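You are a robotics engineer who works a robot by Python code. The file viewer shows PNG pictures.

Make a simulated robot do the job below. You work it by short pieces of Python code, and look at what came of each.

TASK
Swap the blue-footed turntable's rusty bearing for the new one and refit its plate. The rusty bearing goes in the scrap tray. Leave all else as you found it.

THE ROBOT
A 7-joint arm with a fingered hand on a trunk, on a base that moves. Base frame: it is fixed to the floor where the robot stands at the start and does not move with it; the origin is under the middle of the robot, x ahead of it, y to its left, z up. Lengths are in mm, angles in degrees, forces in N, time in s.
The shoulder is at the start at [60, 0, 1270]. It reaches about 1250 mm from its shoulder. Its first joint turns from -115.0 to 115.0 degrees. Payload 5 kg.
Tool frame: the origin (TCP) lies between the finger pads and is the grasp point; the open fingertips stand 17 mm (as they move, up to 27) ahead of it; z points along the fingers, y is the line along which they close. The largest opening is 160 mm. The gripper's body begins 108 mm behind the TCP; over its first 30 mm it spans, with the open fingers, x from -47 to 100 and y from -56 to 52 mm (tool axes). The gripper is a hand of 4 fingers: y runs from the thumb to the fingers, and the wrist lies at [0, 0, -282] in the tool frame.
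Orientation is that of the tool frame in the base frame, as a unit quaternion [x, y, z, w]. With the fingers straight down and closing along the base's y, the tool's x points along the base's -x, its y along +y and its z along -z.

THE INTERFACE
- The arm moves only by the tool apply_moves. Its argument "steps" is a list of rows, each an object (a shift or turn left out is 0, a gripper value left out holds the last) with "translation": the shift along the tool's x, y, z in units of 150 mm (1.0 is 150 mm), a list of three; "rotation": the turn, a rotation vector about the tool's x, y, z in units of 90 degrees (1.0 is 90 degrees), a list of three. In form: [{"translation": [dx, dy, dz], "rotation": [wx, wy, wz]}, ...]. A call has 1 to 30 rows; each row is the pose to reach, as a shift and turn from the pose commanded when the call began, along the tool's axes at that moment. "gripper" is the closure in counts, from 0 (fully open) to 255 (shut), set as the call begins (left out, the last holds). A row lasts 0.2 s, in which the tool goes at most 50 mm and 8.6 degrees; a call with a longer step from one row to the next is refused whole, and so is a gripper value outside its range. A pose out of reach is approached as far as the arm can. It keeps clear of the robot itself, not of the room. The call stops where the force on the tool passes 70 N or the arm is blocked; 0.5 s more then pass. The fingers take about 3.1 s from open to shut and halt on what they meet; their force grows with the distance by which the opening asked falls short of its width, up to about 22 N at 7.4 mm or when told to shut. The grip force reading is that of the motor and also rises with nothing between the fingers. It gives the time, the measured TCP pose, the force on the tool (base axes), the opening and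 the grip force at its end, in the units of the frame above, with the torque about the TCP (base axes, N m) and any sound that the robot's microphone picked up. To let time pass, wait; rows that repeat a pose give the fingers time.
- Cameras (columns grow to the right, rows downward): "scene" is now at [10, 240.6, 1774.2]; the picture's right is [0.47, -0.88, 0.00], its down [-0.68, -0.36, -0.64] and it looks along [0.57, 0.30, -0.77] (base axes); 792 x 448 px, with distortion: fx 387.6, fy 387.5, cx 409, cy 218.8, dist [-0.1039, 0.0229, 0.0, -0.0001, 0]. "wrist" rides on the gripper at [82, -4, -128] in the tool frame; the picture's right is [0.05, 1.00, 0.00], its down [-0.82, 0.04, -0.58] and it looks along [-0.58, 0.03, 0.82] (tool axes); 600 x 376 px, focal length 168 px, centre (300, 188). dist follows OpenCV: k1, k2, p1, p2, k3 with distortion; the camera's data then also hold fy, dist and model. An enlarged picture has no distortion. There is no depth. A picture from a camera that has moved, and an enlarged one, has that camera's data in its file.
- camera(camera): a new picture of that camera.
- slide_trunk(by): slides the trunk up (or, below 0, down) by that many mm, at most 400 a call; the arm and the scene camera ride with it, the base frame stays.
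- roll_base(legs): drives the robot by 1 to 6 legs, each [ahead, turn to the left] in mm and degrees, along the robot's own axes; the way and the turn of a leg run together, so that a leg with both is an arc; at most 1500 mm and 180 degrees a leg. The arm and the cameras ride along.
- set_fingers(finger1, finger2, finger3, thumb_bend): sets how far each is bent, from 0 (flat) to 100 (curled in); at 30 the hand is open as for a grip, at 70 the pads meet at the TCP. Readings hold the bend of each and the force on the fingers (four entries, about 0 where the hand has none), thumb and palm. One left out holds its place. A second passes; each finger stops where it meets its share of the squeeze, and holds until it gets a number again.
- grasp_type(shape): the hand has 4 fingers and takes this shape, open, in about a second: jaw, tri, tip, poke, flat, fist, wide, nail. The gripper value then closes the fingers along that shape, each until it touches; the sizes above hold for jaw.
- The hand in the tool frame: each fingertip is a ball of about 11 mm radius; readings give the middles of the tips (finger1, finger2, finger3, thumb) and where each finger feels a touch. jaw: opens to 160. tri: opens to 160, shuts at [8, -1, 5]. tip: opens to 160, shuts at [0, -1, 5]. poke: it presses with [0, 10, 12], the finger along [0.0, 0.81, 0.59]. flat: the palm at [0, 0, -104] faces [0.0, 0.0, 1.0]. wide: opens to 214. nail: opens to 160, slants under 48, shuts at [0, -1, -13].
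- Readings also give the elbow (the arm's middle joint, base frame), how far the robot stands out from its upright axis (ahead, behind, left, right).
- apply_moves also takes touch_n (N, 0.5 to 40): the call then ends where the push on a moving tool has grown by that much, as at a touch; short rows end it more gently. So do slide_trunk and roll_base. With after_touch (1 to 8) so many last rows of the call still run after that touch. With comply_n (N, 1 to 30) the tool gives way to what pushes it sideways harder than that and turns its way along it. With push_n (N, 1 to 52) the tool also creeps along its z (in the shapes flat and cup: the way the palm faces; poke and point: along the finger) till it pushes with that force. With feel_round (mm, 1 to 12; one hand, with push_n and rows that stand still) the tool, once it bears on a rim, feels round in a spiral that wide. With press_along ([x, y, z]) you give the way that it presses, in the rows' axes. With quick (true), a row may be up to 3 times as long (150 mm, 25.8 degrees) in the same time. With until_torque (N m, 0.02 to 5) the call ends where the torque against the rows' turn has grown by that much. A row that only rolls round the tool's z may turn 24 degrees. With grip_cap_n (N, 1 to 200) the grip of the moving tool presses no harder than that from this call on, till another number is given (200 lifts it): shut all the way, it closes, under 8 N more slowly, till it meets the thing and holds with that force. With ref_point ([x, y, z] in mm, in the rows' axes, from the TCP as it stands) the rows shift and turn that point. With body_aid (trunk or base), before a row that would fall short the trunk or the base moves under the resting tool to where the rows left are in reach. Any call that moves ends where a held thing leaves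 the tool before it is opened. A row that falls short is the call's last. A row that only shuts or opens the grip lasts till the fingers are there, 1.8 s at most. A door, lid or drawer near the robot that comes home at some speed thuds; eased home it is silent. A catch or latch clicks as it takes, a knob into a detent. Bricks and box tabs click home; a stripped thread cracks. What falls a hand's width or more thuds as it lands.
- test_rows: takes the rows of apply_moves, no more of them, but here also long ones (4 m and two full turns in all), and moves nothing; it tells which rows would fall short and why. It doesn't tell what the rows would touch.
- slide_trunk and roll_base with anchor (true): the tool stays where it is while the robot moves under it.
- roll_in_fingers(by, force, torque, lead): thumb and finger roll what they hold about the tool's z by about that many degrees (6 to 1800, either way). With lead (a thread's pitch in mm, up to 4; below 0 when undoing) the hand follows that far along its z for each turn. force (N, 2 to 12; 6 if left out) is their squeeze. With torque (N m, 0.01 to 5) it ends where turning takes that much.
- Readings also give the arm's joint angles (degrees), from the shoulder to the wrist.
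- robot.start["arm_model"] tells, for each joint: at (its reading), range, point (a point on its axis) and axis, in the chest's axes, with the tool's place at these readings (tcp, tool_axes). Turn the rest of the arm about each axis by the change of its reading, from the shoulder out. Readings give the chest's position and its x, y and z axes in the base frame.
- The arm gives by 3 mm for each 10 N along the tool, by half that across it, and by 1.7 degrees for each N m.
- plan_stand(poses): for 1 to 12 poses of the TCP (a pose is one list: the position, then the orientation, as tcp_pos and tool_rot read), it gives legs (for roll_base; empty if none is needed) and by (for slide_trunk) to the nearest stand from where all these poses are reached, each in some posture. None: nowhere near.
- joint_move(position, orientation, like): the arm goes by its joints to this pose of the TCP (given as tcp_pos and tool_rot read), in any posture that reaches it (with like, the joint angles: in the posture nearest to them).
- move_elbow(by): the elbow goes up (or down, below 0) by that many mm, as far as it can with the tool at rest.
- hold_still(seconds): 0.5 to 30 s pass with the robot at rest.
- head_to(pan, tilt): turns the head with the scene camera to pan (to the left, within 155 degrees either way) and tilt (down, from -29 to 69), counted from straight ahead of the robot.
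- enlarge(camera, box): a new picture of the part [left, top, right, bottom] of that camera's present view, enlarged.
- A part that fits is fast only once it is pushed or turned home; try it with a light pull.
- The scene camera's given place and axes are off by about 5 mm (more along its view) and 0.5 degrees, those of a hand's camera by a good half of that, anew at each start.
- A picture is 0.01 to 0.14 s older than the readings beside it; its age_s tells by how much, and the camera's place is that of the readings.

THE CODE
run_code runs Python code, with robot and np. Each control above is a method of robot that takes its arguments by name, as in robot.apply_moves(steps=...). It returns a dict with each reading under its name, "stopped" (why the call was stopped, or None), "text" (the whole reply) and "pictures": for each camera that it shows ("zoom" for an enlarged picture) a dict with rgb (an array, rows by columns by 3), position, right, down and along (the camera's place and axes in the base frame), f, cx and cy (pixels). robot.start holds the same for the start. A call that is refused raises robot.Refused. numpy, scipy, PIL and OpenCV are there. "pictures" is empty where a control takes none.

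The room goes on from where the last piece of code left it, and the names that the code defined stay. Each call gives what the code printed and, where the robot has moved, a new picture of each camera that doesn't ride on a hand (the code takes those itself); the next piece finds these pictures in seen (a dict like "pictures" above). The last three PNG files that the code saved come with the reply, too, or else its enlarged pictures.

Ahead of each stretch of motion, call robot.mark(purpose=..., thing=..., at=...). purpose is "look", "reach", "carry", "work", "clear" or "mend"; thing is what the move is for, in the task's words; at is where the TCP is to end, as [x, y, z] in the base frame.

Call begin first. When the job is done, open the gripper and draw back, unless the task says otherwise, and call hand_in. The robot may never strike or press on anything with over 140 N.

Request:
begin()

```text
The code runs in /workdir/runs/start0.
time: 0.0
tcp_pos: [638.0, 21.3, 1068.4]
tool_rot: [0.0, 1.0, 0.0, 0.0]
wrist_force: [1.0, 0.1, 0.3]
wrist_torque: [0.03, 0.0, 0.0]
grip_width: 159.7
grasp_force: 0.0
shape: jaw
bend: [30.0, 30.0, 30.0, 30.0]
finger forces: [0.0, 0.1, 0.0, 0.0, 0.0, 0.1]
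fingertips: [[29.9, 90.4, 6.7], [0.1, 90.3, 6.8], [-29.4, 90.2, 6.4], [0.4, -91.5, 3.4]]
joint angles: [16.1, 29.1, 22.2, 115.9, -17.2, 38.2, -72.7]
elbow: [329.3, -60.0, 1686.5]
trunk travel left (down, up): [-625.0, 365.0]
robot x, y, heading: [4.5, 1.6, 0.1]
stands out: [703.0, 310.0, 390.0, 350.0]
chest position: [-0.2, -0.9, 1269.6]
chest axes: [[1.0, 0.0, -0.0001], [0.0, 1.0, -0.0001], [0.0001, 0.0001, 1.0]]
head pan, tilt: [28.1, 50.1]
at 0 s; pictures: scene
```

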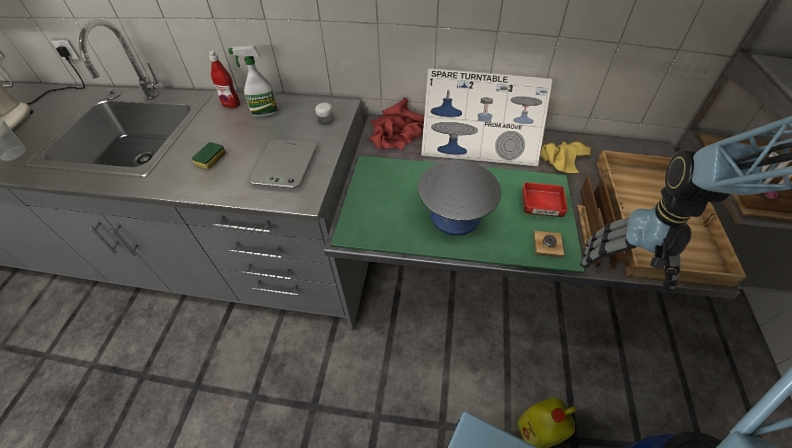

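```python
from PIL import Image
import numpy as np
def save(p,name):
    Image.fromarray(np.asarray(p['rgb']).astype(np.uint8)).save(name)
print(robot.start.keys())
print({k:v for k,v in robot.start['pictures']['scene'].items() if k!='rgb'})
print(robot.start['arm_model'])
r1=robot.enlarge(camera='scene',box=[415,60,560,170]); save(r1['pictures']['zoom'],'a.png')
r2=robot.enlarge(camera='scene',box=[400,150,590,270]); save(r2['pictures']['zoom'],'b.png')
r3=robot.camera(camera='wrist'); save(r3['pictures']['wrist'],'c.png')
print({k:v for k,v in r1['pictures']['zoom'].items() if k!='rgb'}, r1['pictures']['zoom']['rgb'].shape)
print(r3['text'])
```

```text
dict_keys(['stopped', 'text', 'time', 'tcp_pos', 'tool_rot', 'wrist_force', 'wrist_torque', 'grip_width', 'grasp_force', 'shape', 'bend', 'finger forces', 'fingertips', 'joint angles', 'elbow', 'trunk travel left (down, up)', 'robot x, y, heading', 'stands out', 'chest position', 'chest axes', 'head pan, tilt', 'pictures', 'arm_model'])
{'position': array([  10. ,  240.6, 1774.2]), 'right': array([ 0.471 , -0.8822,  0.    ]), 'down': array([-0.6767, -0.3613, -0.6415]), 'along': array([ 0.5659,  0.3021, -0.7671]), 'f': 387.6, 'cx': 409.0, 'cy': 218.8, 'fy': 387.5, 'dist': array([-1.039e-01,  2.290e-02,  0.000e+00, -1.000e-04,  0.000e+00]), 'model': 'radial', 'age_s': 0.074}
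{'at': [16.05, 29.08, 22.21, 115.86, -17.22, 38.17, -72.73], 'range': [[-112.0, 112.0], [-18.0, 155.0], [-147.0, 147.0], [2.0, 147.0], [-164.0, 164.0], [-115.0, 115.0], [-172.0, 172.0]], 'point': [[59.9, -0.1, -99.9], [59.9, -0.1, 0.1], [129.8, -20.2, 131.0], [331.1, -61.2, 416.9], [452.9, -36.6, 326.5], [637.8, 21.1, 80.2], [637.8, 21.1, 10.2]], 'axis': [[0.0001, 0.0001, -1.0], [0.2765, 0.961, 0.0001], [0.467, -0.1345, 0.874], [-0.0614, 0.9811, 0.1837], [0.5901, 0.1842, -0.7861], [-0.2969, 0.9549, 0.0008], [0.0, 0.0008, -1.0]], 'slides': [False, False, False, False, False, False, False], 'tcp': [637.8, 21.3, -201.5], 'tool_axes': [[-1.0, -0.0001, 0.0], [-0.0001, 1.0, 0.0008], [0.0, 0.0008, -1.0]]}
{'position': array([  10. ,  240.6, 1774.2]), 'right': array([ 0.471 , -0.8822,  0.    ]), 'down': array([-0.6767, -0.3613, -0.6415]), 'along': array([ 0.5659,  0.3021, -0.7671]), 'f': 1501.4, 'cx': 81.9, 'cy': 636.2, 'age_s': 0.074} (447, 792, 3)
taken
at 0 s; pictures: a.png, b.png, c.png
```

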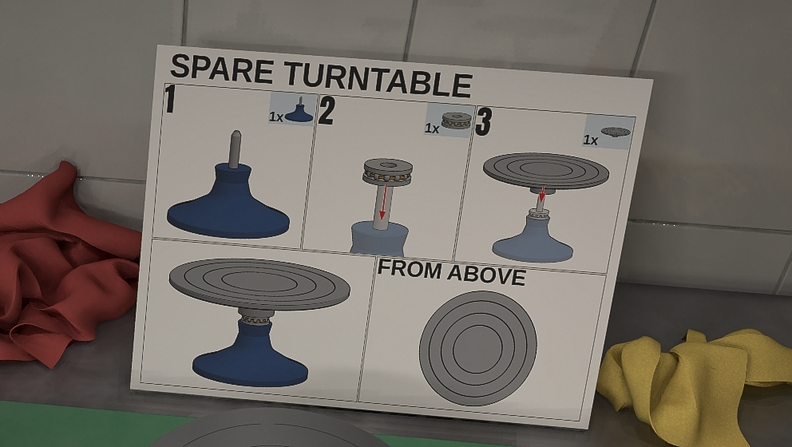

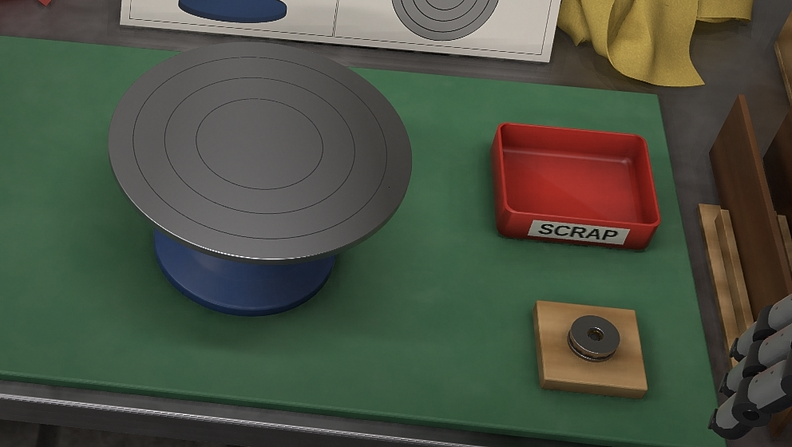

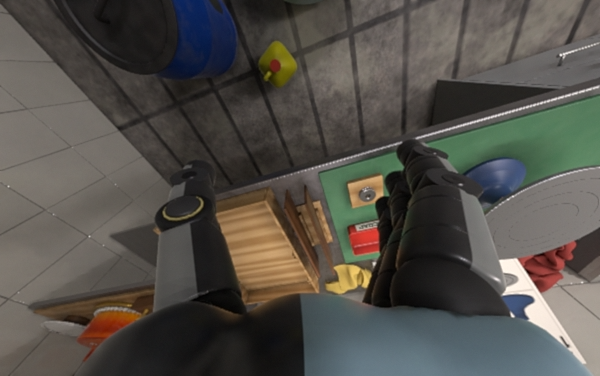

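```python
import cv2
def info(p): return {k:v for k,v in p.items() if k!='rgb'}
def zoom(cam,box,name=None):
    p=robot.enlarge(camera=cam,box=box)['pictures']['zoom']
    if name: save(p,name)
    return p
W0=r3['pictures']['wrist']; print(info(W0))
z1=zoom('scene',[520,220,580,265],'a.png')
z2=zoom('wrist',[330,150,430,260],'b.png')
z3=zoom('wrist',[440,120,600,280],'c.png')
for z in (z1,z2,z3): print(info(z), z['rgb'].shape)
```

```text
{'position': array([ 557.4,   16.8, 1194.9]), 'right': array([-5.080e-02,  9.988e-01,  6.000e-04]), 'down': array([0.8161, 0.0412, 0.5764]), 'along': array([ 0.5756,  0.0298, -0.8172]), 'f': 167.9, 'cx': 300.0, 'cy': 188.0, 'age_s': 0.071}
{'position': array([  10. ,  240.6, 1774.2]), 'right': array([ 0.471 , -0.8822,  0.    ]), 'down': array([-0.6767, -0.3613, -0.6415]), 'along': array([ 0.5659,  0.3021, -0.7671]), 'f': 3764.1, 'cx': -996.4, 'cy': -11.9, 'age_s': 0.074} (447, 792, 3)
{'position': array([ 557.4,   16.8, 1194.9]), 'right': array([-5.080e-02,  9.988e-01,  6.000e-04]), 'down': array([0.8161, 0.0412, 0.5764]), 'along': array([ 0.5756,  0.0298, -0.8172]), 'f': 573.9, 'cx': 26.5, 'cy': 129.9, 'age_s': 0.071} (376, 600, 3)
{'position': array([ 557.4,   16.8, 1194.9]), 'right': array([-5.080e-02,  9.988e-01,  6.000e-04]), 'down': array([0.8161, 0.0412, 0.5764]), 'along': array([ 0.5756,  0.0298, -0.8172]), 'f': 394.6, 'cx': -105.0, 'cy': 159.8, 'age_s': 0.071} (376, 600, 3)
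at 0 s; pictures: a.png, b.png, c.png
```

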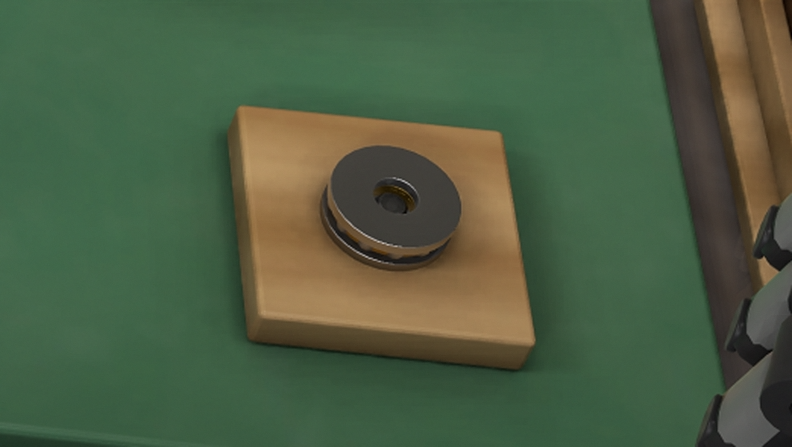

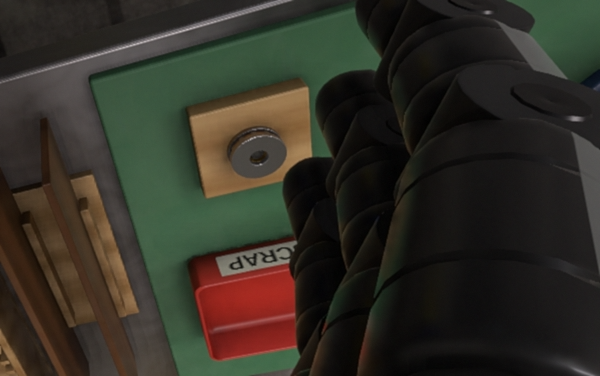

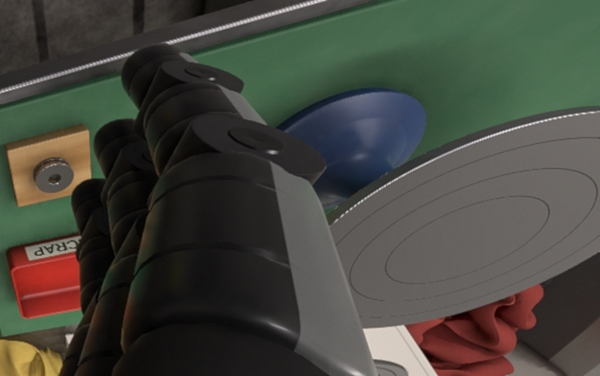

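```python
def ray(p,u,v):
    f=p['f']; fy=p.get('fy',f)
    x=(u-p['cx'])/f; y=(v-p['cy'])/fy
    if 'dist' in p and p['dist'] is not None:
        K=np.array([[f,0,p['cx']],[0,fy,p['cy']],[0,0,1]])
        x,y=cv2.undistortPoints(np.array([[[u,v]]],float),K,np.array(p['dist']))[0,0]
    d=np.array(p['right'])*x+np.array(p['down'])*y+np.array(p['along'])
    return np.array(p['position'],float), d/np.linalg.norm(d)
def onz(p,u,v,z):
    o,d=ray(p,u,v); return o+d*(z-o[2])/d[2]
def tri(*obs):
    A=np.zeros((3,3));b=np.zeros(3);R=[]
    for p,u,v in obs:
        o,d=ray(p,u,v);M=np.eye(3)-np.outer(d,d);A+=M;b+=M@o;R.append((o,M))
    x=np.linalg.solve(A,b)
    return x.round(1),[round(float(np.linalg.norm(M@(x-o))),1) for o,M in R]
def proj(p,X):
    X=np.atleast_2d(np.array(X,float))-np.array(p['position'])
    x=X@np.array(p['right']);y=X@np.array(p['down']);z=X@np.array(p['along'])
    x=x/z;y=y/z
    if 'dist' in p and p['dist'] is not None:
        k1,k2,p1,p2,k3=p['dist'];r2=x*x+y*y;k=1+k1*r2+k2*r2*r2+k3*r2**3
        x,y=x*k+2*p1*x*y+p2*(r2+2*x*x),y*k+p1*(r2+2*y*y)+2*p2*x*y
    return np.stack([p['cx']+p['f']*x,p['cy']+p.get('fy',p['f'])*y],1)
Z2=r2['pictures']['zoom']
print('bearing top',tri((z1,395,196),(z2,259,158)))
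print('block corner near-left',tri((z1,260,314),(z2,309,87)))
print('block corner near-right',tri((z1,535,344),(z2,190,116)))
print('block far right',tri((z1,502,132),(z2,206,197)))
print('mat corner near right',tri((robot.start['pictures']['scene'],583,271),(z2,90,77)))
print('plate centre',tri((Z2,260,143),(z3,470,238)))
print('tray near right top',tri((Z2,659,226),(z2,194,287)))
print('tray far right top',tri((Z2,646,137),(z2,212,358)))
```

```text
bearing top (array([795.3, 191.6, 878.3]), [0.7, 0.7])
block corner near-left (array([744. , 214.6, 866.2]), [0.5, 0.5])
block corner near-right (array([771.6, 140.8, 865.7]), [0.3, 0.3])
block far right (array([843.8, 168.5, 867.1]), [0.1, 0.1])
mat corner near right (array([760. ,  73.1, 841. ]), [1.4, 1.4])
plate centre (array([764.5, 479. , 979.3]), [2.5, 2.5])
tray near right top (array([928. , 174. , 883.2]), [0.1, 0.1])
tray far right top (array([1020.9,  209.6,  887.9]), [1.3, 1.3])
at 0 s; pictures: none, as the robot has not moved
```

```python
z4=zoom('scene',[405,155,515,240],'a.png')
z5=zoom('scene',[425,115,490,162],'b.png')
z6=zoom('scene',[465,78,550,130],'c.png')
for z in (z4,): print(info(z), z['rgb'].shape)
```

```text
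{'position': array([  10. ,  240.6, 1774.2]), 'right': array([ 0.471 , -0.8822,  0.    ]), 'down': array([-0.6767, -0.3613, -0.6415]), 'along': array([ 0.5659,  0.3021, -0.7671]), 'f': 2017.6, 'cx': 127.5, 'cy': 335.7, 'age_s': 0.074} (447, 792, 3)
at 0 s; pictures: a.png, b.png, c.png
```

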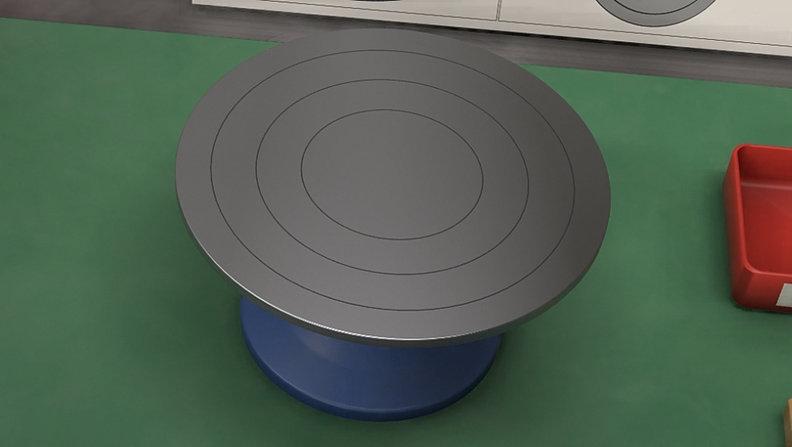

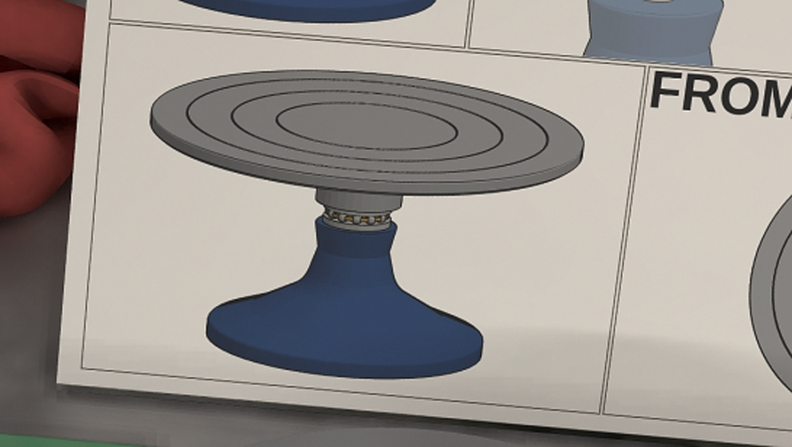

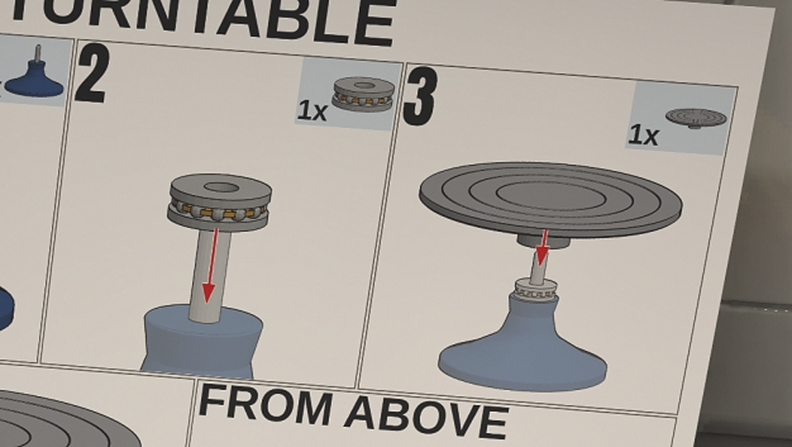

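```python
from scipy.optimize import least_squares
from scipy import ndimage as ndi
from PIL import ImageDraw
def circ(c,r,n=180):
    t=np.linspace(0,2*np.pi,n,endpoint=False)
    return np.stack([c[0]+r*np.cos(t),c[1]+r*np.sin(t),np.full(n,c[2])],1)
def overlay(p,curves,name,scale=1):
    im=Image.fromarray(np.asarray(p['rgb']).astype(np.uint8)).convert('RGB')
    if scale!=1: im=im.resize((im.width*scale,im.height*scale),Image.LANCZOS)
    d=ImageDraw.Draw(im)
    cols=['red','yellow','cyan','lime','magenta','orange','white']
    for i,C in enumerate(curves):
        for u,v in proj(p,C):
            u=(u+0.0)*scale;v=(v+0.0)*scale
            d.ellipse([u-.7,v-.7,u+.7,v+.7],fill=cols[i%7])
    im.save(name)
def fitcirc(p,pts,z):
    P=np.array([onz(p,u,v,z) for u,v in pts])
    A=np.c_[2*P[:,0],2*P[:,1],np.ones(len(P))];b=(P[:,:2]**2).sum(1)
    s=np.linalg.lstsq(A,b,rcond=None)[0];r=np.sqrt(s[2]+s[0]**2+s[1]**2)
    return s[:2].round(1),round(r,1),(np.hypot(P[:,0]-s[0],P[:,1]-s[1])-r).round(1)
for z in (970,980,990):
    print(z,'outer',fitcirc(z4,[(176,170),(610,192),(385,28),(400,340),(250,292),(540,305)],z))
    print(z,'inner',fitcirc(z4,[(301,170),(483,180),(385,110),(400,239)],z))
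    print(z,'inner wrist',fitcirc(z3,[(386,268),(549,210),(470,209),(460,273),(420,284),(520,196)],z))
print('foot',fitcirc(z4,[(241,318),(380,420),(300,400),(460,399),(502,345)],847))
print('foot wrist',fitcirc(z3,[(290,117),(375,88),(426,118),(400,167),(330,98)],847))
```

```text
970 outer (array([776.8, 483.3]), np.float64(120.5), array([-0.5, -0. ,  0.3,  0.8,  0. , -0.7]))
970 inner (array([777.1, 483.2]), np.float64(50.4), array([ 0.2,  0.2, -0.1, -0.2]))
970 inner wrist (array([776.8, 495.2]), np.float64(49.9), array([ 1.2,  1.6, -3.3, -3.6,  2.1,  1.6]))
980 outer (array([767.3, 480.3]), np.float64(119.0), array([-0.5, -0. ,  0.3,  0.8,  0. , -0.7]))
980 inner (array([767.6, 480.2]), np.float64(49.7), array([ 0.1,  0.2, -0.1, -0.2]))
980 inner wrist (array([767. , 473.9]), np.float64(47.7), array([ 1.2,  1.5, -3.1, -3.5,  2. ,  1.6]))
990 outer (array([757.8, 477.2]), np.float64(117.5), array([-0.5, -0. ,  0.3,  0.8,  0. , -0.7]))
990 inner (array([758. , 477.1]), np.float64(49.1), array([ 0.1,  0.2, -0.1, -0.2]))
990 inner wrist (array([757.3, 452.7]), np.float64(45.5), array([ 1.1,  1.4, -3. , -3.3,  1.9,  1.5]))
foot (array([777. , 482.9]), np.float64(79.1), array([-0.2, -0.1,  0.4, -0.3,  0.2]))
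foot wrist (array([783.2, 493.5]), np.float64(88.4), array([ 0.3, -0.1,  0.3, -0.2, -0.4]))
at 0 s; pictures: none, as the robot has not moved
```

```python
z7=zoom('scene',[570,180,720,300],'a.png')
z8=zoom('scene',[310,130,470,290],'b.png')
z9=zoom('scene',[400,330,792,448],'c.png')
S0=robot.start['pictures']['scene']
for n,(u,v) in dict(matNL=(331,245),matNR=(583,271),matFL=(360,156),matFR=(567,174),tabNL=(324,249),tabNR=(740,291),cardL=(422,156),cardR=(538,166)).items():
    print(n,onz(S0,u,v,847).round(0))
```

```text
matNL [496. 762. 847.]
matNR [757.  75. 847.]
matFL [872. 902. 847.]
matFR [1138.  211.  847.]
tabNL [474. 772. 847.]
tabNR [ 904. -364.  847.]
cardL [978. 704. 847.]
cardR [1128.  315.  847.]
at 0 s; pictures: a.png, b.png, c.png
```

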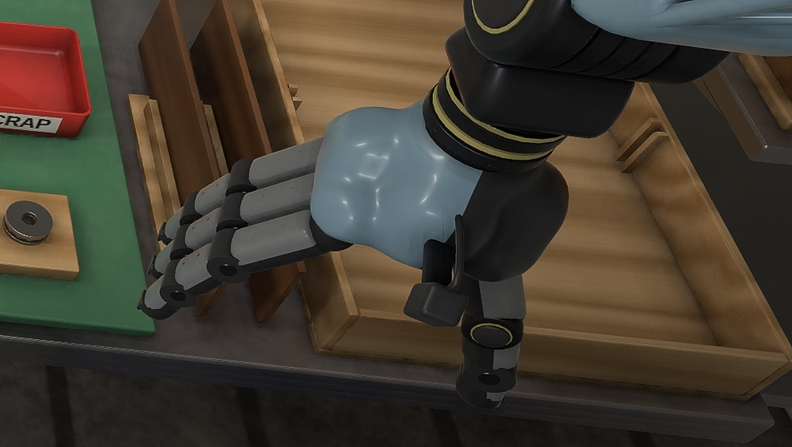

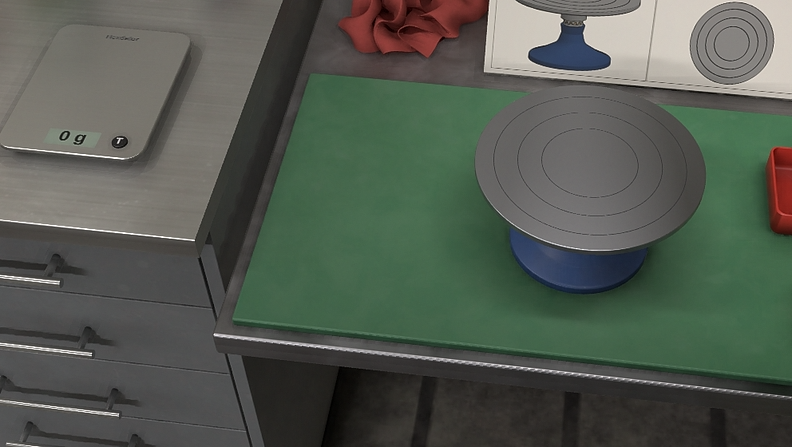

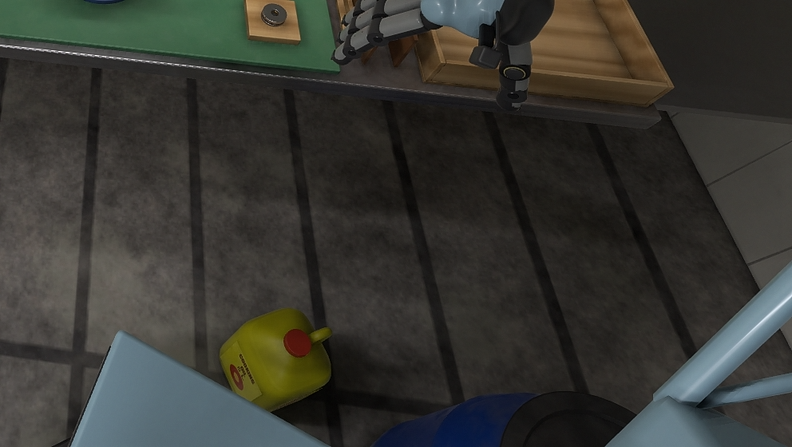

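```python
from scipy.spatial.transform import Rotation as Rot
st=robot.start
def pose(r): return np.array(r['tcp_pos'],float), Rot.from_quat(r['tool_rot']).as_matrix()
def totool(p,r):
    t,R=pose(r); q=dict(p)
    q['position']=R.T@(np.array(p['position'])-t)
    for k in('right','down','along'): q[k]=R.T@np.array(p[k])
    return q
def onx(p,u,v,x):
    o,d=ray(p,u,v); return (o+d*(x-o[0])/d[0]).round(1)
print('finger PIP',tri((totool(z3,st),252,140),(totool(z7,st),228,270)))
print('finger DIP',tri((totool(z3,st),199,76),(totool(z7,st),177,296)))
print('thumb j',tri((totool(W0,st),180,208),(totool(z7,st),491,333)))
print('thumb dip',tri((totool(W0,st),182,175),(totool(z7,st),489,378)))
print('jug',onz(S0,548,425,150).round(0),onz(S0,558,414,290).round(0))
print('counter corner',tri((z8,196,241),(W0,560,52)))
for z in(880,900,920): print(z,onz(z8,196,241,z).round(0),onz(S0,363,100,z).round(0))
zz=zoom('wrist',[130,130,250,320],'a.png')
zz2=zoom('wrist',[340,120,540,330],'b.png')
```

```text
finger PIP (array([ 41.2,  71.7, -56.7]), [0.8, 0.8])
finger DIP (array([ 39.3,  86.9, -16.8]), [1.2, 1.2])
thumb j (array([ 16.7, -66.4, -57.6]), [0.9, 0.9])
thumb dip (array([ 16.5, -84. , -22.7]), [1.9, 1.9])
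jug [540. -90. 150.] [547. -84. 290.]
counter corner (array([542.8, 820.3, 692. ]), [141.3, 141.3])
880 [548. 842. 880.] [1142. 1059.  880.]
900 [536. 829. 900.] [1116. 1041.  900.]
920 [524. 815. 920.] [1091. 1022.  920.]
at 0 s; pictures: a.png, b.png
```

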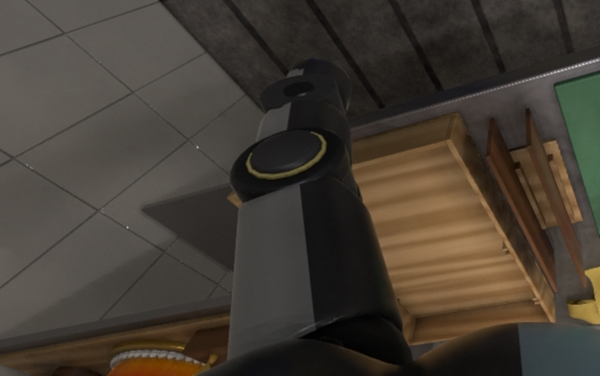

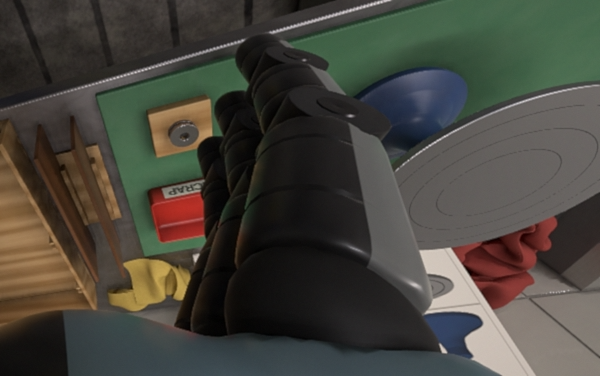

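```python
from scipy.spatial.transform import Slerp
hd=np.radians(20.8); N=np.array([np.cos(hd),np.sin(hd),0]); U=np.array([-np.sin(hd),np.cos(hd),0]); Zv=np.array([0,0,1.])
def Rside(head=20.8,pitch=0,roll=0):
    h=np.radians(head); n=np.array([np.cos(h),np.sin(h),0]); y=-Zv; x=np.cross(y,n)
    R=np.stack([x,y,n],1)
    return R@Rot.from_rotvec([np.radians(pitch),0,0]).as_matrix()@Rot.from_rotvec([0,0,np.radians(roll)]).as_matrix()  # pitch>0: nose up
def Rdown(head=0,lean=0):
    R=np.array([[-1,0,0],[0,1,0],[0,0,-1.]])
    return Rot.from_rotvec([0,0,np.radians(head)]).as_matrix()@Rot.from_rotvec([0,-np.radians(lean),0]).as_matrix()@R
def P7(t,R): return [float(a) for a in t]+[float(a) for a in Rot.from_matrix(R).as_quat()]
def rows_from(t0,R0,poses):
    return [dict(translation=[float(a) for a in R0.T@(np.array(t)-t0)/150],rotation=[float(a) for a in Rot.from_matrix(R0.T@R).as_rotvec()/(np.pi/2)]) for t,R in poses]
def lin(t0,R0,t1,R1,n):
    s=Slerp([0,1],Rot.from_matrix([R0,R1]))
    return [(t0+(np.array(t1)-t0)*k/n,s(k/n).as_matrix()) for k in range(1,n+1)]
AX=np.array([771,481,0.])
print(Rside(pitch=10)[:,2], Rdown(0,10)[:,2])
pre=AX-N*200+Zv*972
park=np.array([602,652,0.])
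poses=[P7(pre,Rside()),P7(AX-N*55+Zv*995,Rside()),P7(AX-N*55+Zv*1060,Rside()),P7(park-N*55+Zv*912,Rside()),P7(park-N*200+Zv*905,Rside()),
 P7(AX+Zv*930,Rdown(20)),P7(AX+Zv*1010,Rdown(20)),P7([795,191,880],Rdown(20)),P7([955,245,875],Rdown(20)),P7([955,245,950],Rdown(20))]
print(robot.plan_stand(poses=poses)['text'])
t0,R0=pose(st)
print(robot.test_rows(steps=rows_from(t0,R0,lin(t0,R0,pre,Rside(),18)+lin(pre,Rside(),AX-N*55+Zv*995,Rside(),3)+lin(AX-N*55+Zv*1060,Rside(),park-N*55+Zv*912,Rside(),5)+[(park-N*200+Zv*905,Rside())]))['text'])
```

```text
[0.92062357 0.34971209 0.17364818] [ 0.17364818  0.         -0.98480775]
legs: [[0.0, 26.6], [167.7, 0.0], [0.0, -26.6]]
by: 0.0
every row is in reach
fingertips at the last pose, as now bent (base frame): [[432.0, 556.0, 815.0], [421.0, 584.0, 815.0], [411.0, 612.0, 815.0], [419.0, 583.0, 997.0]]
at 0 s; pictures: scene
```

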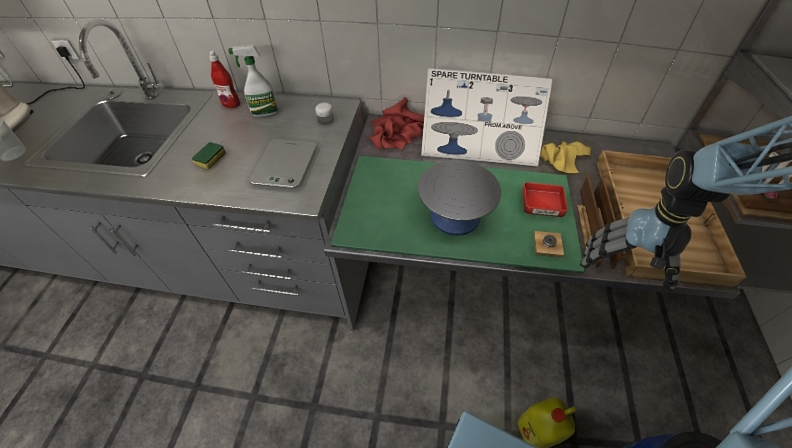

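```python
for name,t,R in [('ax930',AX+Zv*930,Rdown(20)),('ax1010',AX+Zv*1010,Rdown(20)),('new',[795,191,880],Rdown(20)),('new hi',[795,191,960],Rdown(20)),('tray',[955,245,875],Rdown(20)),('trayhi',[955,245,950],Rdown(20)),('tray10',[955,245,875],Rdown(20,10)),('trayhi10',[955,245,950],Rdown(20,10)),('tray20',[955,245,875],Rdown(20,20))]:
    print(name,robot.plan_stand(poses=[P7(t,R)])['text'].replace('\n',' '), '|', robot.test_rows(steps=rows_from(t0,R0,lin(t0,R0,np.array(t,float),R,6)))['text'].split('fingertips')[0].replace('\n',' '))
print(robot.plan_stand(poses=poses[:5])['text'])
# own FK/IK for checking joint margins
AM=st['arm_model']
def fk(q,chest=np.array([0,0,1269.6])):
    T=np.eye(4); pts=[]
    for i in range(7):
        a=np.array(AM['axis'][i]);a=a/np.linalg.norm(a);p=np.array(AM['point'][i])
        pts.append(T[:3,:3]@p+T[:3,3]+chest)
        Ri=Rot.from_rotvec(a*np.radians(q[i]-AM['at'][i])).as_matrix()
        Ti=np.eye(4);Ti[:3,:3]=Ri;Ti[:3,3]=p-Ri@p;T=T@Ti
    return T[:3,:3]@np.array(AM['tcp'])+T[:3,3]+chest, T[:3,:3]@np.array(AM['tool_axes']).T, np.array(pts)
def ik(t,R,q0,chest=np.array([0,0,1269.6])):
    q=np.array(q0,float)
    for it in range(100):
        a,b,_=fk(q,chest); e=np.r_[np.array(t)-a,300*Rot.from_matrix(R@b.T).as_rotvec()]
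        if np.linalg.norm(e)<0.05: break
        J=np.zeros((6,7))
        for i in range(7):
            d=q.copy();d[i]+=0.01;a2,b2,_=fk(d,chest);J[:,i]=np.r_[a2-a,300*Rot.from_matrix(b2@b.T).as_rotvec()]/0.01
        dq=J.T@np.linalg.solve(J@J.T+0.05*np.eye(6),e); dq*=min(1,5/np.abs(dq).max()); q+=dq
    return q,np.linalg.norm(e)
def simpath(ps,q):
    for t,R in ps:
        q,e=ik(t,R,q); print(np.round(t),q.round(0),round(e,1),fk(q)[2][3].round(0))
    return q
qq=simpath(lin(t0,R0,pre,Rside(),6)+lin(pre,Rside(),AX-N*55+Zv*995,Rside(),1)+lin(AX-N*55+Zv*1060,Rside(),park-N*55+Zv*912,Rside(),2)+[(park-N*200+Zv*905,Rside())],st['joint angles'])
```

```text
ax930 legs: [[0.0, 45.0], [106.1, 0.0], [0.0, -45.0]] by: 0.0 | every row is in reach 
ax1010 legs: [[0.0, 45.0], [106.1, 0.0], [0.0, -45.0]] by: 0.0 | every row is in reach 
new legs: [] by: 0.0 | every row is in reach 
new hi legs: [] by: 0.0 | every row is in reach 
tray legs: [[0.0, 26.6], [167.7, 0.0], [0.0, -26.6]] by: 0.0 | every row is in reach 
trayhi legs: [[0.0, 26.6], [167.7, 0.0], [0.0, -26.6]] by: 0.0 | every row is in reach 
tray10 legs: [[0.0, 26.6], [167.7, 0.0], [0.0, -26.6]] by: 0.0 | every row is in reach 
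trayhi10 legs: [[0.0, 26.6], [167.7, 0.0], [0.0, -26.6]] by: 0.0 | every row is in reach 
tray20 legs: [[75.0, 0.0]] by: 0.0 | every row is in reach 
legs: []
by: 0.0
[ 629.   86. 1052.] [ -8.  25.   7. 126. -43.  21. -51.] 0.0 [ 308.   40. 1703.]
[ 620.  151. 1036.] [ -45.   29.  -22.  133. -106.   15.   13.] 0.0 [ 268.  188. 1685.]
[ 611.  216. 1020.] [ -48.   36.  -12.  137. -127.   40.   30.] 0.0 [ 284.  238. 1649.]
[ 602.  280. 1004.] [ -56.   47.  -11.  137. -133.   61.   32.] 0.0 [ 284.  323. 1580.]
[593. 345. 988.] [ -64.   59.  -14.  133. -136.   78.   29.] 0.0 [ 265.  398. 1493.]
[584. 410. 972.] [ -70.   70.  -19.  128. -140.   90.   24.] 0.0 [ 235.  449. 1405.]
[720. 461. 995.] [ -65.   68.  -25.  113. -148.   77.   19.] 0.0 [ 282.  423. 1419.]
[635. 547. 986.] [ -72.   68.  -19.  111. -137.   76.   11.] 0.0 [ 218.  450. 1423.]
[551. 632. 912.] [ -78.   75.  -13.  101. -126.   77.    4.] 0.0 [ 170.  481. 1357.]
[415. 581. 905.] [ -86.   74.   -7.  112. -117.   87.    8.] 0.0 [ 101.  490. 1365.]
at 0 s; pictures: scene
```

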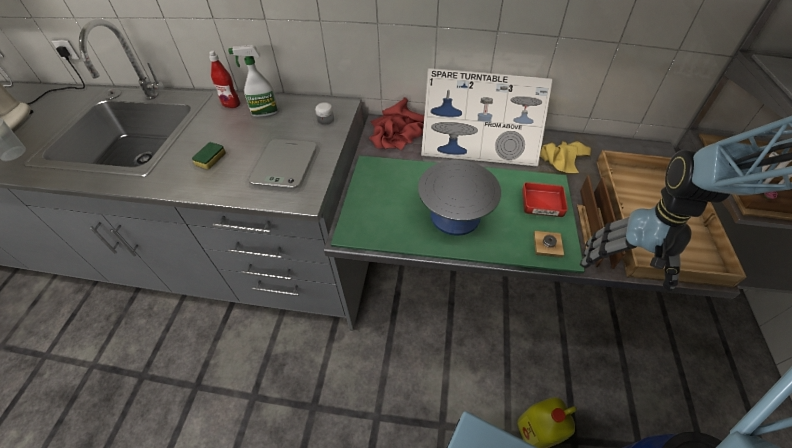

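```python
last=st
def brief(r):
    print('stopped:',r['stopped'])
    for k in ('time','tcp_pos','tool_rot','wrist_force','wrist_torque','grip_width','grasp_force','bend','finger forces','fingertips','joint angles'):
        if k in r: print(' ',k,r[k])
    ex=[k for k in r if k not in st]
    for k in ex: print('  *',k,r[k])
def smooth(t0,R0,wps,vmax=40,wmax=7.0,nmin=3,blend=25):
    """poses along waypoints with rounded corners and eased ends"""
    pts=[(np.array(t0,float),R0)]+[(np.array(t,float),R) for t,R in wps]
    T=[pts[0][0]];RR=[pts[0][1]]
    for (a,Ra),(b,Rb) in zip(pts[:-1],pts[1:]):
        ang=np.degrees(Rot.from_matrix(Ra.T@Rb).magnitude())
        n=max(2,int(max(np.linalg.norm(b-a),ang*vmax/wmax)))
        for t,R in lin(a,Ra,b,Rb,n): T.append(t);RR.append(R)
    T=np.array(T);Q=Rot.from_matrix(RR).as_quat()
    for i in range(1,len(Q)):
        if Q[i]@Q[i-1]<0: Q[i]=-Q[i]
    if blend>0 and len(wps)>1:
        T2=T.copy();Q2=Q.copy()
        for i in range(len(T)):
            w=min(blend,i,len(T)-1-i)
            T2[i]=T[i-w:i+w+1].mean(0);Q2[i]=Q[i-w:i+w+1].mean(0)
        T,Q=T2,Q2
    Rs=Rot.from_quat(Q)
    ds=np.maximum(np.linalg.norm(np.diff(T,axis=0),axis=1),np.degrees((Rs[:-1].inv()*Rs[1:]).magnitude())*vmax/wmax)+1e-9
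    s=np.r_[0,np.cumsum(ds)];L=s[-1]
    n=nmin
    while True:
        v=np.minimum(1,np.minimum(np.arange(1,n+1),np.arange(n,0,-1))/3.0)
        if L/v.sum()*v.max()<=vmax: break
        n+=1
    ss=np.minimum(np.cumsum(v)/v.sum()*L,L);sl=Slerp(s,Rs)
    return [(np.array([np.interp(x,s,T[:,k]) for k in range(3)]),sl(x).as_matrix()) for x in ss]
CMD=pose(st)
def go(wps,vmax=40,wmax=7.0,nmin=3,blend=25,hold=0,base=None,test=False,**kw):
    global last,CMD
    t0,R0=CMD if base is None else base
    ps=smooth(t0,R0,wps,vmax,wmax,nmin,blend); ps+= [ps[-1]]*hold
    assert len(ps)<=30,len(ps)
    rows=rows_from(t0,R0,ps)
    if test: return robot.test_rows(steps=rows)
    last=robot.apply_moves(steps=rows,**kw)
    CMD=ps[-1] if not last['stopped'] else pose(last)
    return last
def wrist(name=None):
    p=robot.camera(camera='wrist')['pictures']['wrist']
    if name: save(p,name)
    return p
pre=AX-N*195+Zv*965
print(go([(pre,Rside())],test=True)['text'])
robot.mark(purpose='reach',thing='plate',at=[float(a) for a in pre])
r=robot.grasp_type(shape='flat'); brief(r)
r=go([(pre,Rside())]); print(r['text'])
W1=wrist('a.png')
```

```text
every row is in reach
fingertips at the last pose, as now bent (base frame): [[606.0, 386.0, 875.0], [595.0, 415.0, 875.0], [584.0, 443.0, 875.0], [592.0, 413.0, 1057.0]]
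stopped: None
  time 0.9
  tcp_pos [637.9, 21.3, 1068.4]
  tool_rot [0.0, 1.0, 0.0, 0.0]
  wrist_force [0.7, 0.4, 0.6]
  wrist_torque [0.0, 0.02, 0.01]
  grip_width 152.3
  grasp_force 0.0
  bend [63.0, 54.0, 63.0, 25.0]
  finger forces [0.0, 0.1, 0.1, 0.0, 0.1, 0.0]
  fingertips [[30.8, 14.5, 16.3], [-0.3, 33.5, 19.7], [-30.7, 13.9, 16.8], [1.1, 17.0, 5.2]]
  joint angles [16.0, 29.1, 22.2, 115.9, -17.2, 38.2, -72.7]
time: 5.7
tcp_pos: [587.0, 412.0, 964.5]
tool_rot: [0.583, -0.402, 0.401, -0.581]
wrist_force: [-0.8, -0.4, 1.1]
wrist_torque: [-0.01, 0.0, 0.01]
grip_width: 152.3
grasp_force: 0.1
shape: flat
bend: [64.0, 51.0, 64.0, 22.0]
finger forces: [0.1, 0.1, 0.1, 0.0, 0.0, 0.1]
fingertips: [[29.8, 11.7, 16.9], [-0.5, 38.8, 20.2], [-30.3, 12.4, 16.4], [-0.1, 23.2, 3.2]]
joint angles: [-59.1, 67.9, -8.7, 126.7, -145.2, 97.1, 14.8]
elbow: [313.0, 406.5, 1416.6]
joints allow a turn about the tool's z of: [180.0, -180.0]
trunk travel left (down, up): [-625.0, 365.0]
robot x, y, heading: [4.5, 1.6, 0.1]
stands out: [630.0, 310.0, 499.0, 350.0]
chest position: [-0.3, -0.5, 1269.8]
chest axes: [[1.0, -0.0001, 0.0001], [0.0001, 1.0, -0.0004], [-0.0001, 0.0004, 1.0]]
head pan, tilt: [28.1, 50.1]
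at 6 s; pictures: scene, a.png
```

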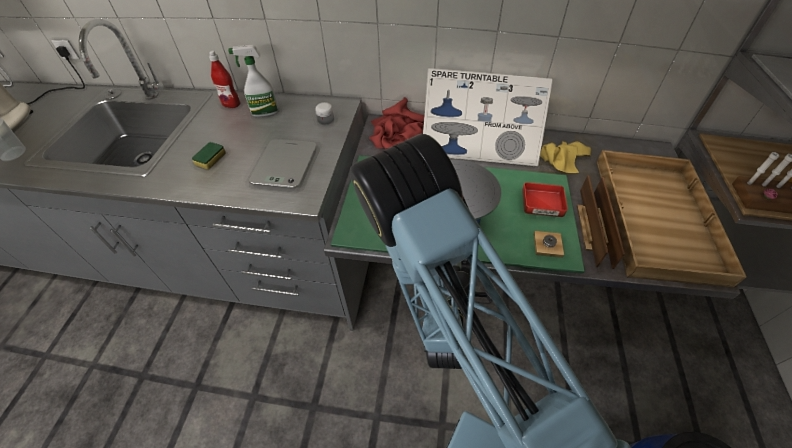

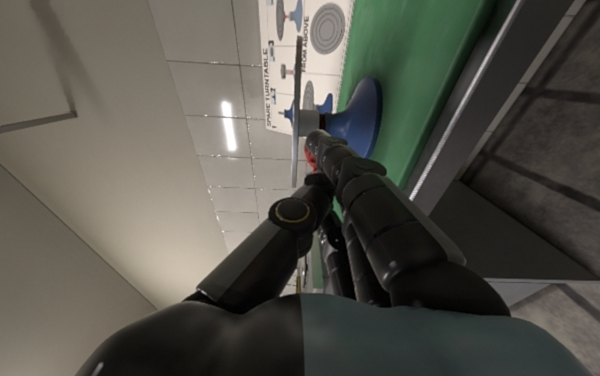

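```python
last1=last
w1a=zoom('wrist',[270,75,390,175],'a.png')
w1b=zoom('wrist',[180,120,520,330],'b.png')
w1c=zoom('wrist',[250,25,420,200],'c.png')
print(info(W1)); print(info(w1a)); print(info(w1b)); print(info(w1c))
```

```text
{'position': array([497.6, 290.5, 968.9]), 'right': array([ 0.0175, -0.0514, -0.9985]), 'down': array([-0.8293,  0.557 , -0.0432]), 'along': array([ 0.5585,  0.8289, -0.0328]), 'f': 167.9, 'cx': 300.0, 'cy': 188.0, 'age_s': 0.092}
{'position': array([497.6, 290.5, 968.9]), 'right': array([ 0.0175, -0.0514, -0.9985]), 'down': array([-0.8293,  0.557 , -0.0432]), 'along': array([ 0.5585,  0.8289, -0.0328]), 'f': 631.3, 'cx': 187.2, 'cy': 424.9, 'age_s': 0.092}
{'position': array([497.6, 290.5, 968.9]), 'right': array([ 0.0175, -0.0514, -0.9985]), 'down': array([-0.8293,  0.557 , -0.0432]), 'along': array([ 0.5585,  0.8289, -0.0328]), 'f': 296.3, 'cx': 211.8, 'cy': 122.7, 'age_s': 0.092}
{'position': array([497.6, 290.5, 968.9]), 'right': array([ 0.0175, -0.0514, -0.9985]), 'down': array([-0.8293,  0.557 , -0.0432]), 'along': array([ 0.5585,  0.8289, -0.0328]), 'f': 360.8, 'cx': 224.8, 'cy': 350.2, 'age_s': 0.092}
at 6 s; pictures: a.png, b.png, c.png
```

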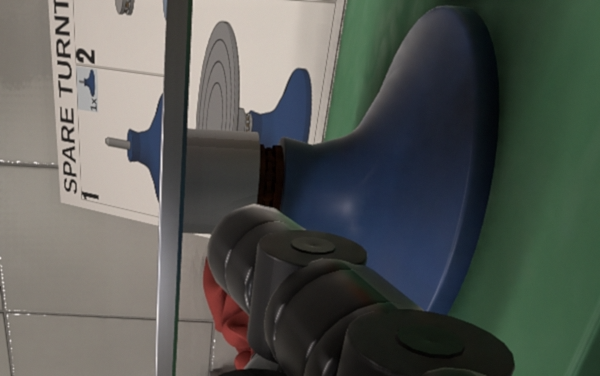

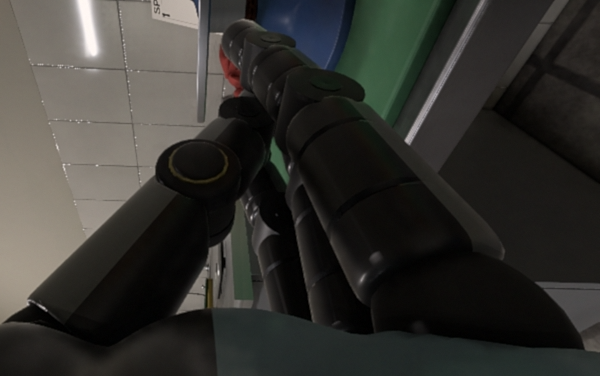

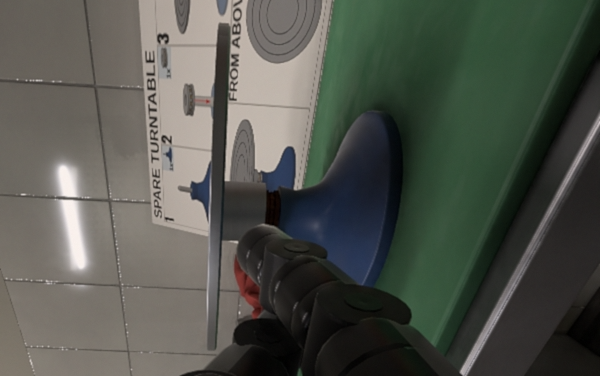

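```python
def oncyl(p,u,v,c,r):
    o,d=ray(p,u,v);a=d[:2]@d[:2];b=2*d[:2]@(o[:2]-c[:2]);cc=(o[:2]-c[:2])@(o[:2]-c[:2])-r*r
    D=b*b-4*a*cc; s=(-b-np.sqrt(max(D,0)))/2/a; return (o+d*s).round(1)
def closest(p,u,v,c):
    o,d=ray(p,u,v);s=d[:2]@(c[:2]-o[:2])/(d[:2]@d[:2]);X=o+d*s
    return round(float((d[0]*(X[1]-c[1])-d[1]*(X[0]-c[0]))/np.linalg.norm(d[:2])),1),round(float(X[2]),1)
print('plate ends',closest(w1c,223,23,AX),closest(w1c,212,349,AX))
print('hub sides',closest(w1a,220,131,AX),closest(w1a,200,233,AX))
print('bearing side',closest(w1a,270,146,AX),'foot top side',closest(w1a,283,138,AX),'foot',closest(w1a,450,6,AX))
print('plate top/bot',oncyl(w1a,161,180,AX,120),oncyl(w1a,184,180,AX,120))
print('hub bottom',oncyl(w1a,258,180,AX,23),'foot top',oncyl(w1a,283,180,AX,21), 'foot bottom',oncyl(w1a,497,130,AX,78))
T1=totool(w1b,last1)
print('f1 PIP',onx(T1,323,86,42.5),'DIP',onx(T1,270,39,40.5))
print('thumb PIP',onx(T1,195,160,16.7),'DIP',onx(T1,238,103,15))
for nm,uv in dict(inner_a=(368,303),inner_b=(290,140),inner_c=(256,88),tip=(223,45)).items(): print(nm,onx(T1,*uv,31))
big=zoom('wrist',[290,100,345,150],'a.png'); print(info(big))
```

```text
plate ends (-119.3, 971.5) (119.7, 969.8)
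hub sides (-22.8, 949.4) (24.5, 956.2)
bearing side (-17.5, 924.8) foot top side (-21.4, 919.0) foot (-77.5, 855.4)
plate top/bot [672.3 412.7 973.9] [672.6 412.4 966.7]
hub bottom [753.2 466.4 931.8] foot top [755.3 467.1 920. ] foot bottom [723.5 419.1 849.9]
f1 PIP [ 42.5  30.5 -50. ] DIP [40.5 22.3 -6.1]
thumb PIP [ 16.7  -6.  -55.7] DIP [ 15.   10.9 -16.3]
inner_a [  31.    24.4 -104.1]
inner_b [ 31.   20.7 -61.5]
inner_c [ 31.   14.7 -31.7]
tip [31.   3.9  9.7]
{'position': array([497.6, 290.5, 968.9]), 'right': array([ 0.0175, -0.0514, -0.9985]), 'down': array([-0.8293,  0.557 , -0.0432]), 'along': array([ 0.5585,  0.8289, -0.0328]), 'f': 1262.7, 'cx': 168.4, 'cy': 661.8, 'age_s': 0.092}
at 6 s; pictures: a.png
```

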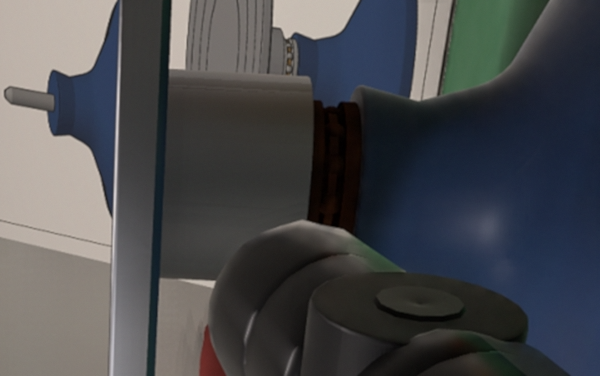

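```python
robot.mark(purpose='reach',thing='plate',at=[float(a) for a in AX-N*55+Zv*1005])
r=robot.set_fingers(finger1=54,finger2=54,finger3=54,thumb_bend=58); last=r; brief(r)
last2=r
W2=wrist('a.png')
w2b=zoom('wrist',[180,110,520,330],'b.png')
w2c=zoom('wrist',[310,110,500,300],'c.png')
```

```text
stopped: None
  time 7.0
  tcp_pos [586.9, 412.0, 964.6]
  tool_rot [0.583, -0.402, 0.4, -0.581]
  wrist_force [0.8, 0.2, 0.1]
  wrist_torque [0.02, 0.01, 0.03]
  grip_width 30.3
  grasp_force 0.0
  bend [57.0, 46.0, 57.0, 31.0]
  finger forces [0.0, 0.1, 0.0, 0.0, 0.0, 0.0]
  fingertips [[29.6, 30.5, 15.9], [0.5, 53.0, 19.2], [-30.0, 30.0, 16.3], [0.5, -3.0, 11.3]]
  joint angles [-59.1, 67.9, -8.7, 126.7, -145.1, 97.1, 14.8]
  * mean force [-0.1, -0.01, -0.11]
at 7 s; pictures: scene, a.png, b.png, c.png
```

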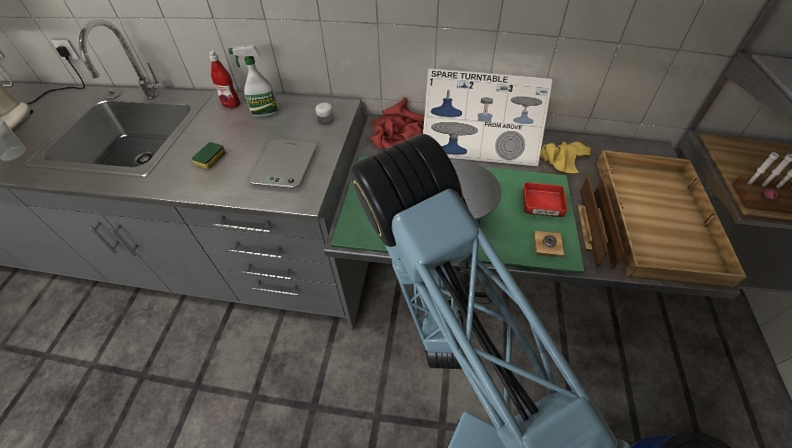

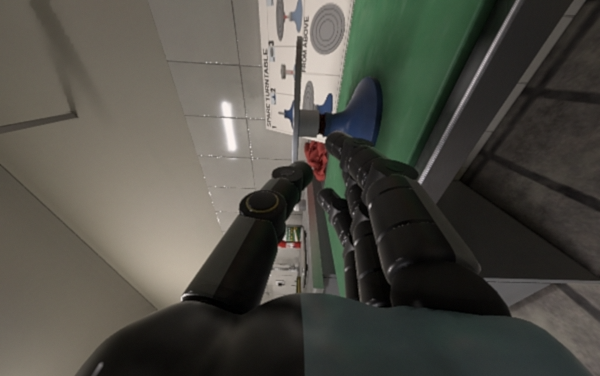

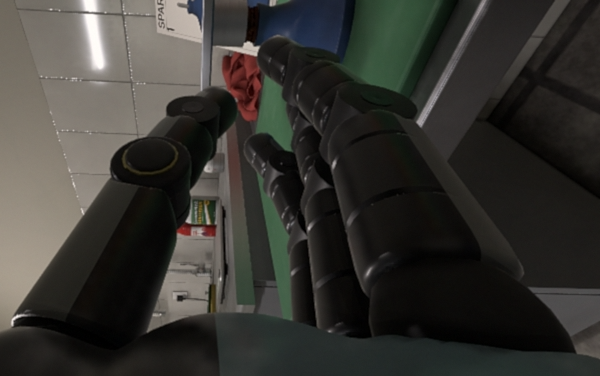

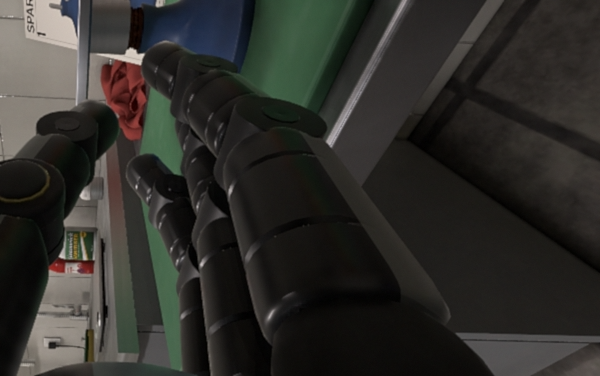

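```python
r=robot.hold_still(seconds=1.0); last=r; brief(r)
last2=r
W2=wrist('a.png')
w2b=zoom('wrist',[180,110,520,330],'b.png')
```

```text
stopped: None
  time 8.0
  tcp_pos [586.9, 412.0, 964.5]
  tool_rot [0.583, -0.402, 0.4, -0.581]
  wrist_force [-0.5, -1.7, 0.0]
  wrist_torque [0.03, 0.02, 0.01]
  grip_width 65.3
  grasp_force 0.1
  bend [52.0, 40.0, 52.0, 70.0]
  finger forces [0.0, 0.0, 0.0, 0.1, 0.0, 0.0]
  fingertips [[29.5, 44.8, 11.8], [0.3, 66.9, 14.5], [-29.3, 45.4, 11.4], [-0.1, -29.2, 13.5]]
  joint angles [-59.1, 67.9, -8.7, 126.7, -145.1, 97.1, 14.8]
  * mean force [0.15, 0.11, 0.09]
at 8 s; pictures: scene, a.png, b.png
```

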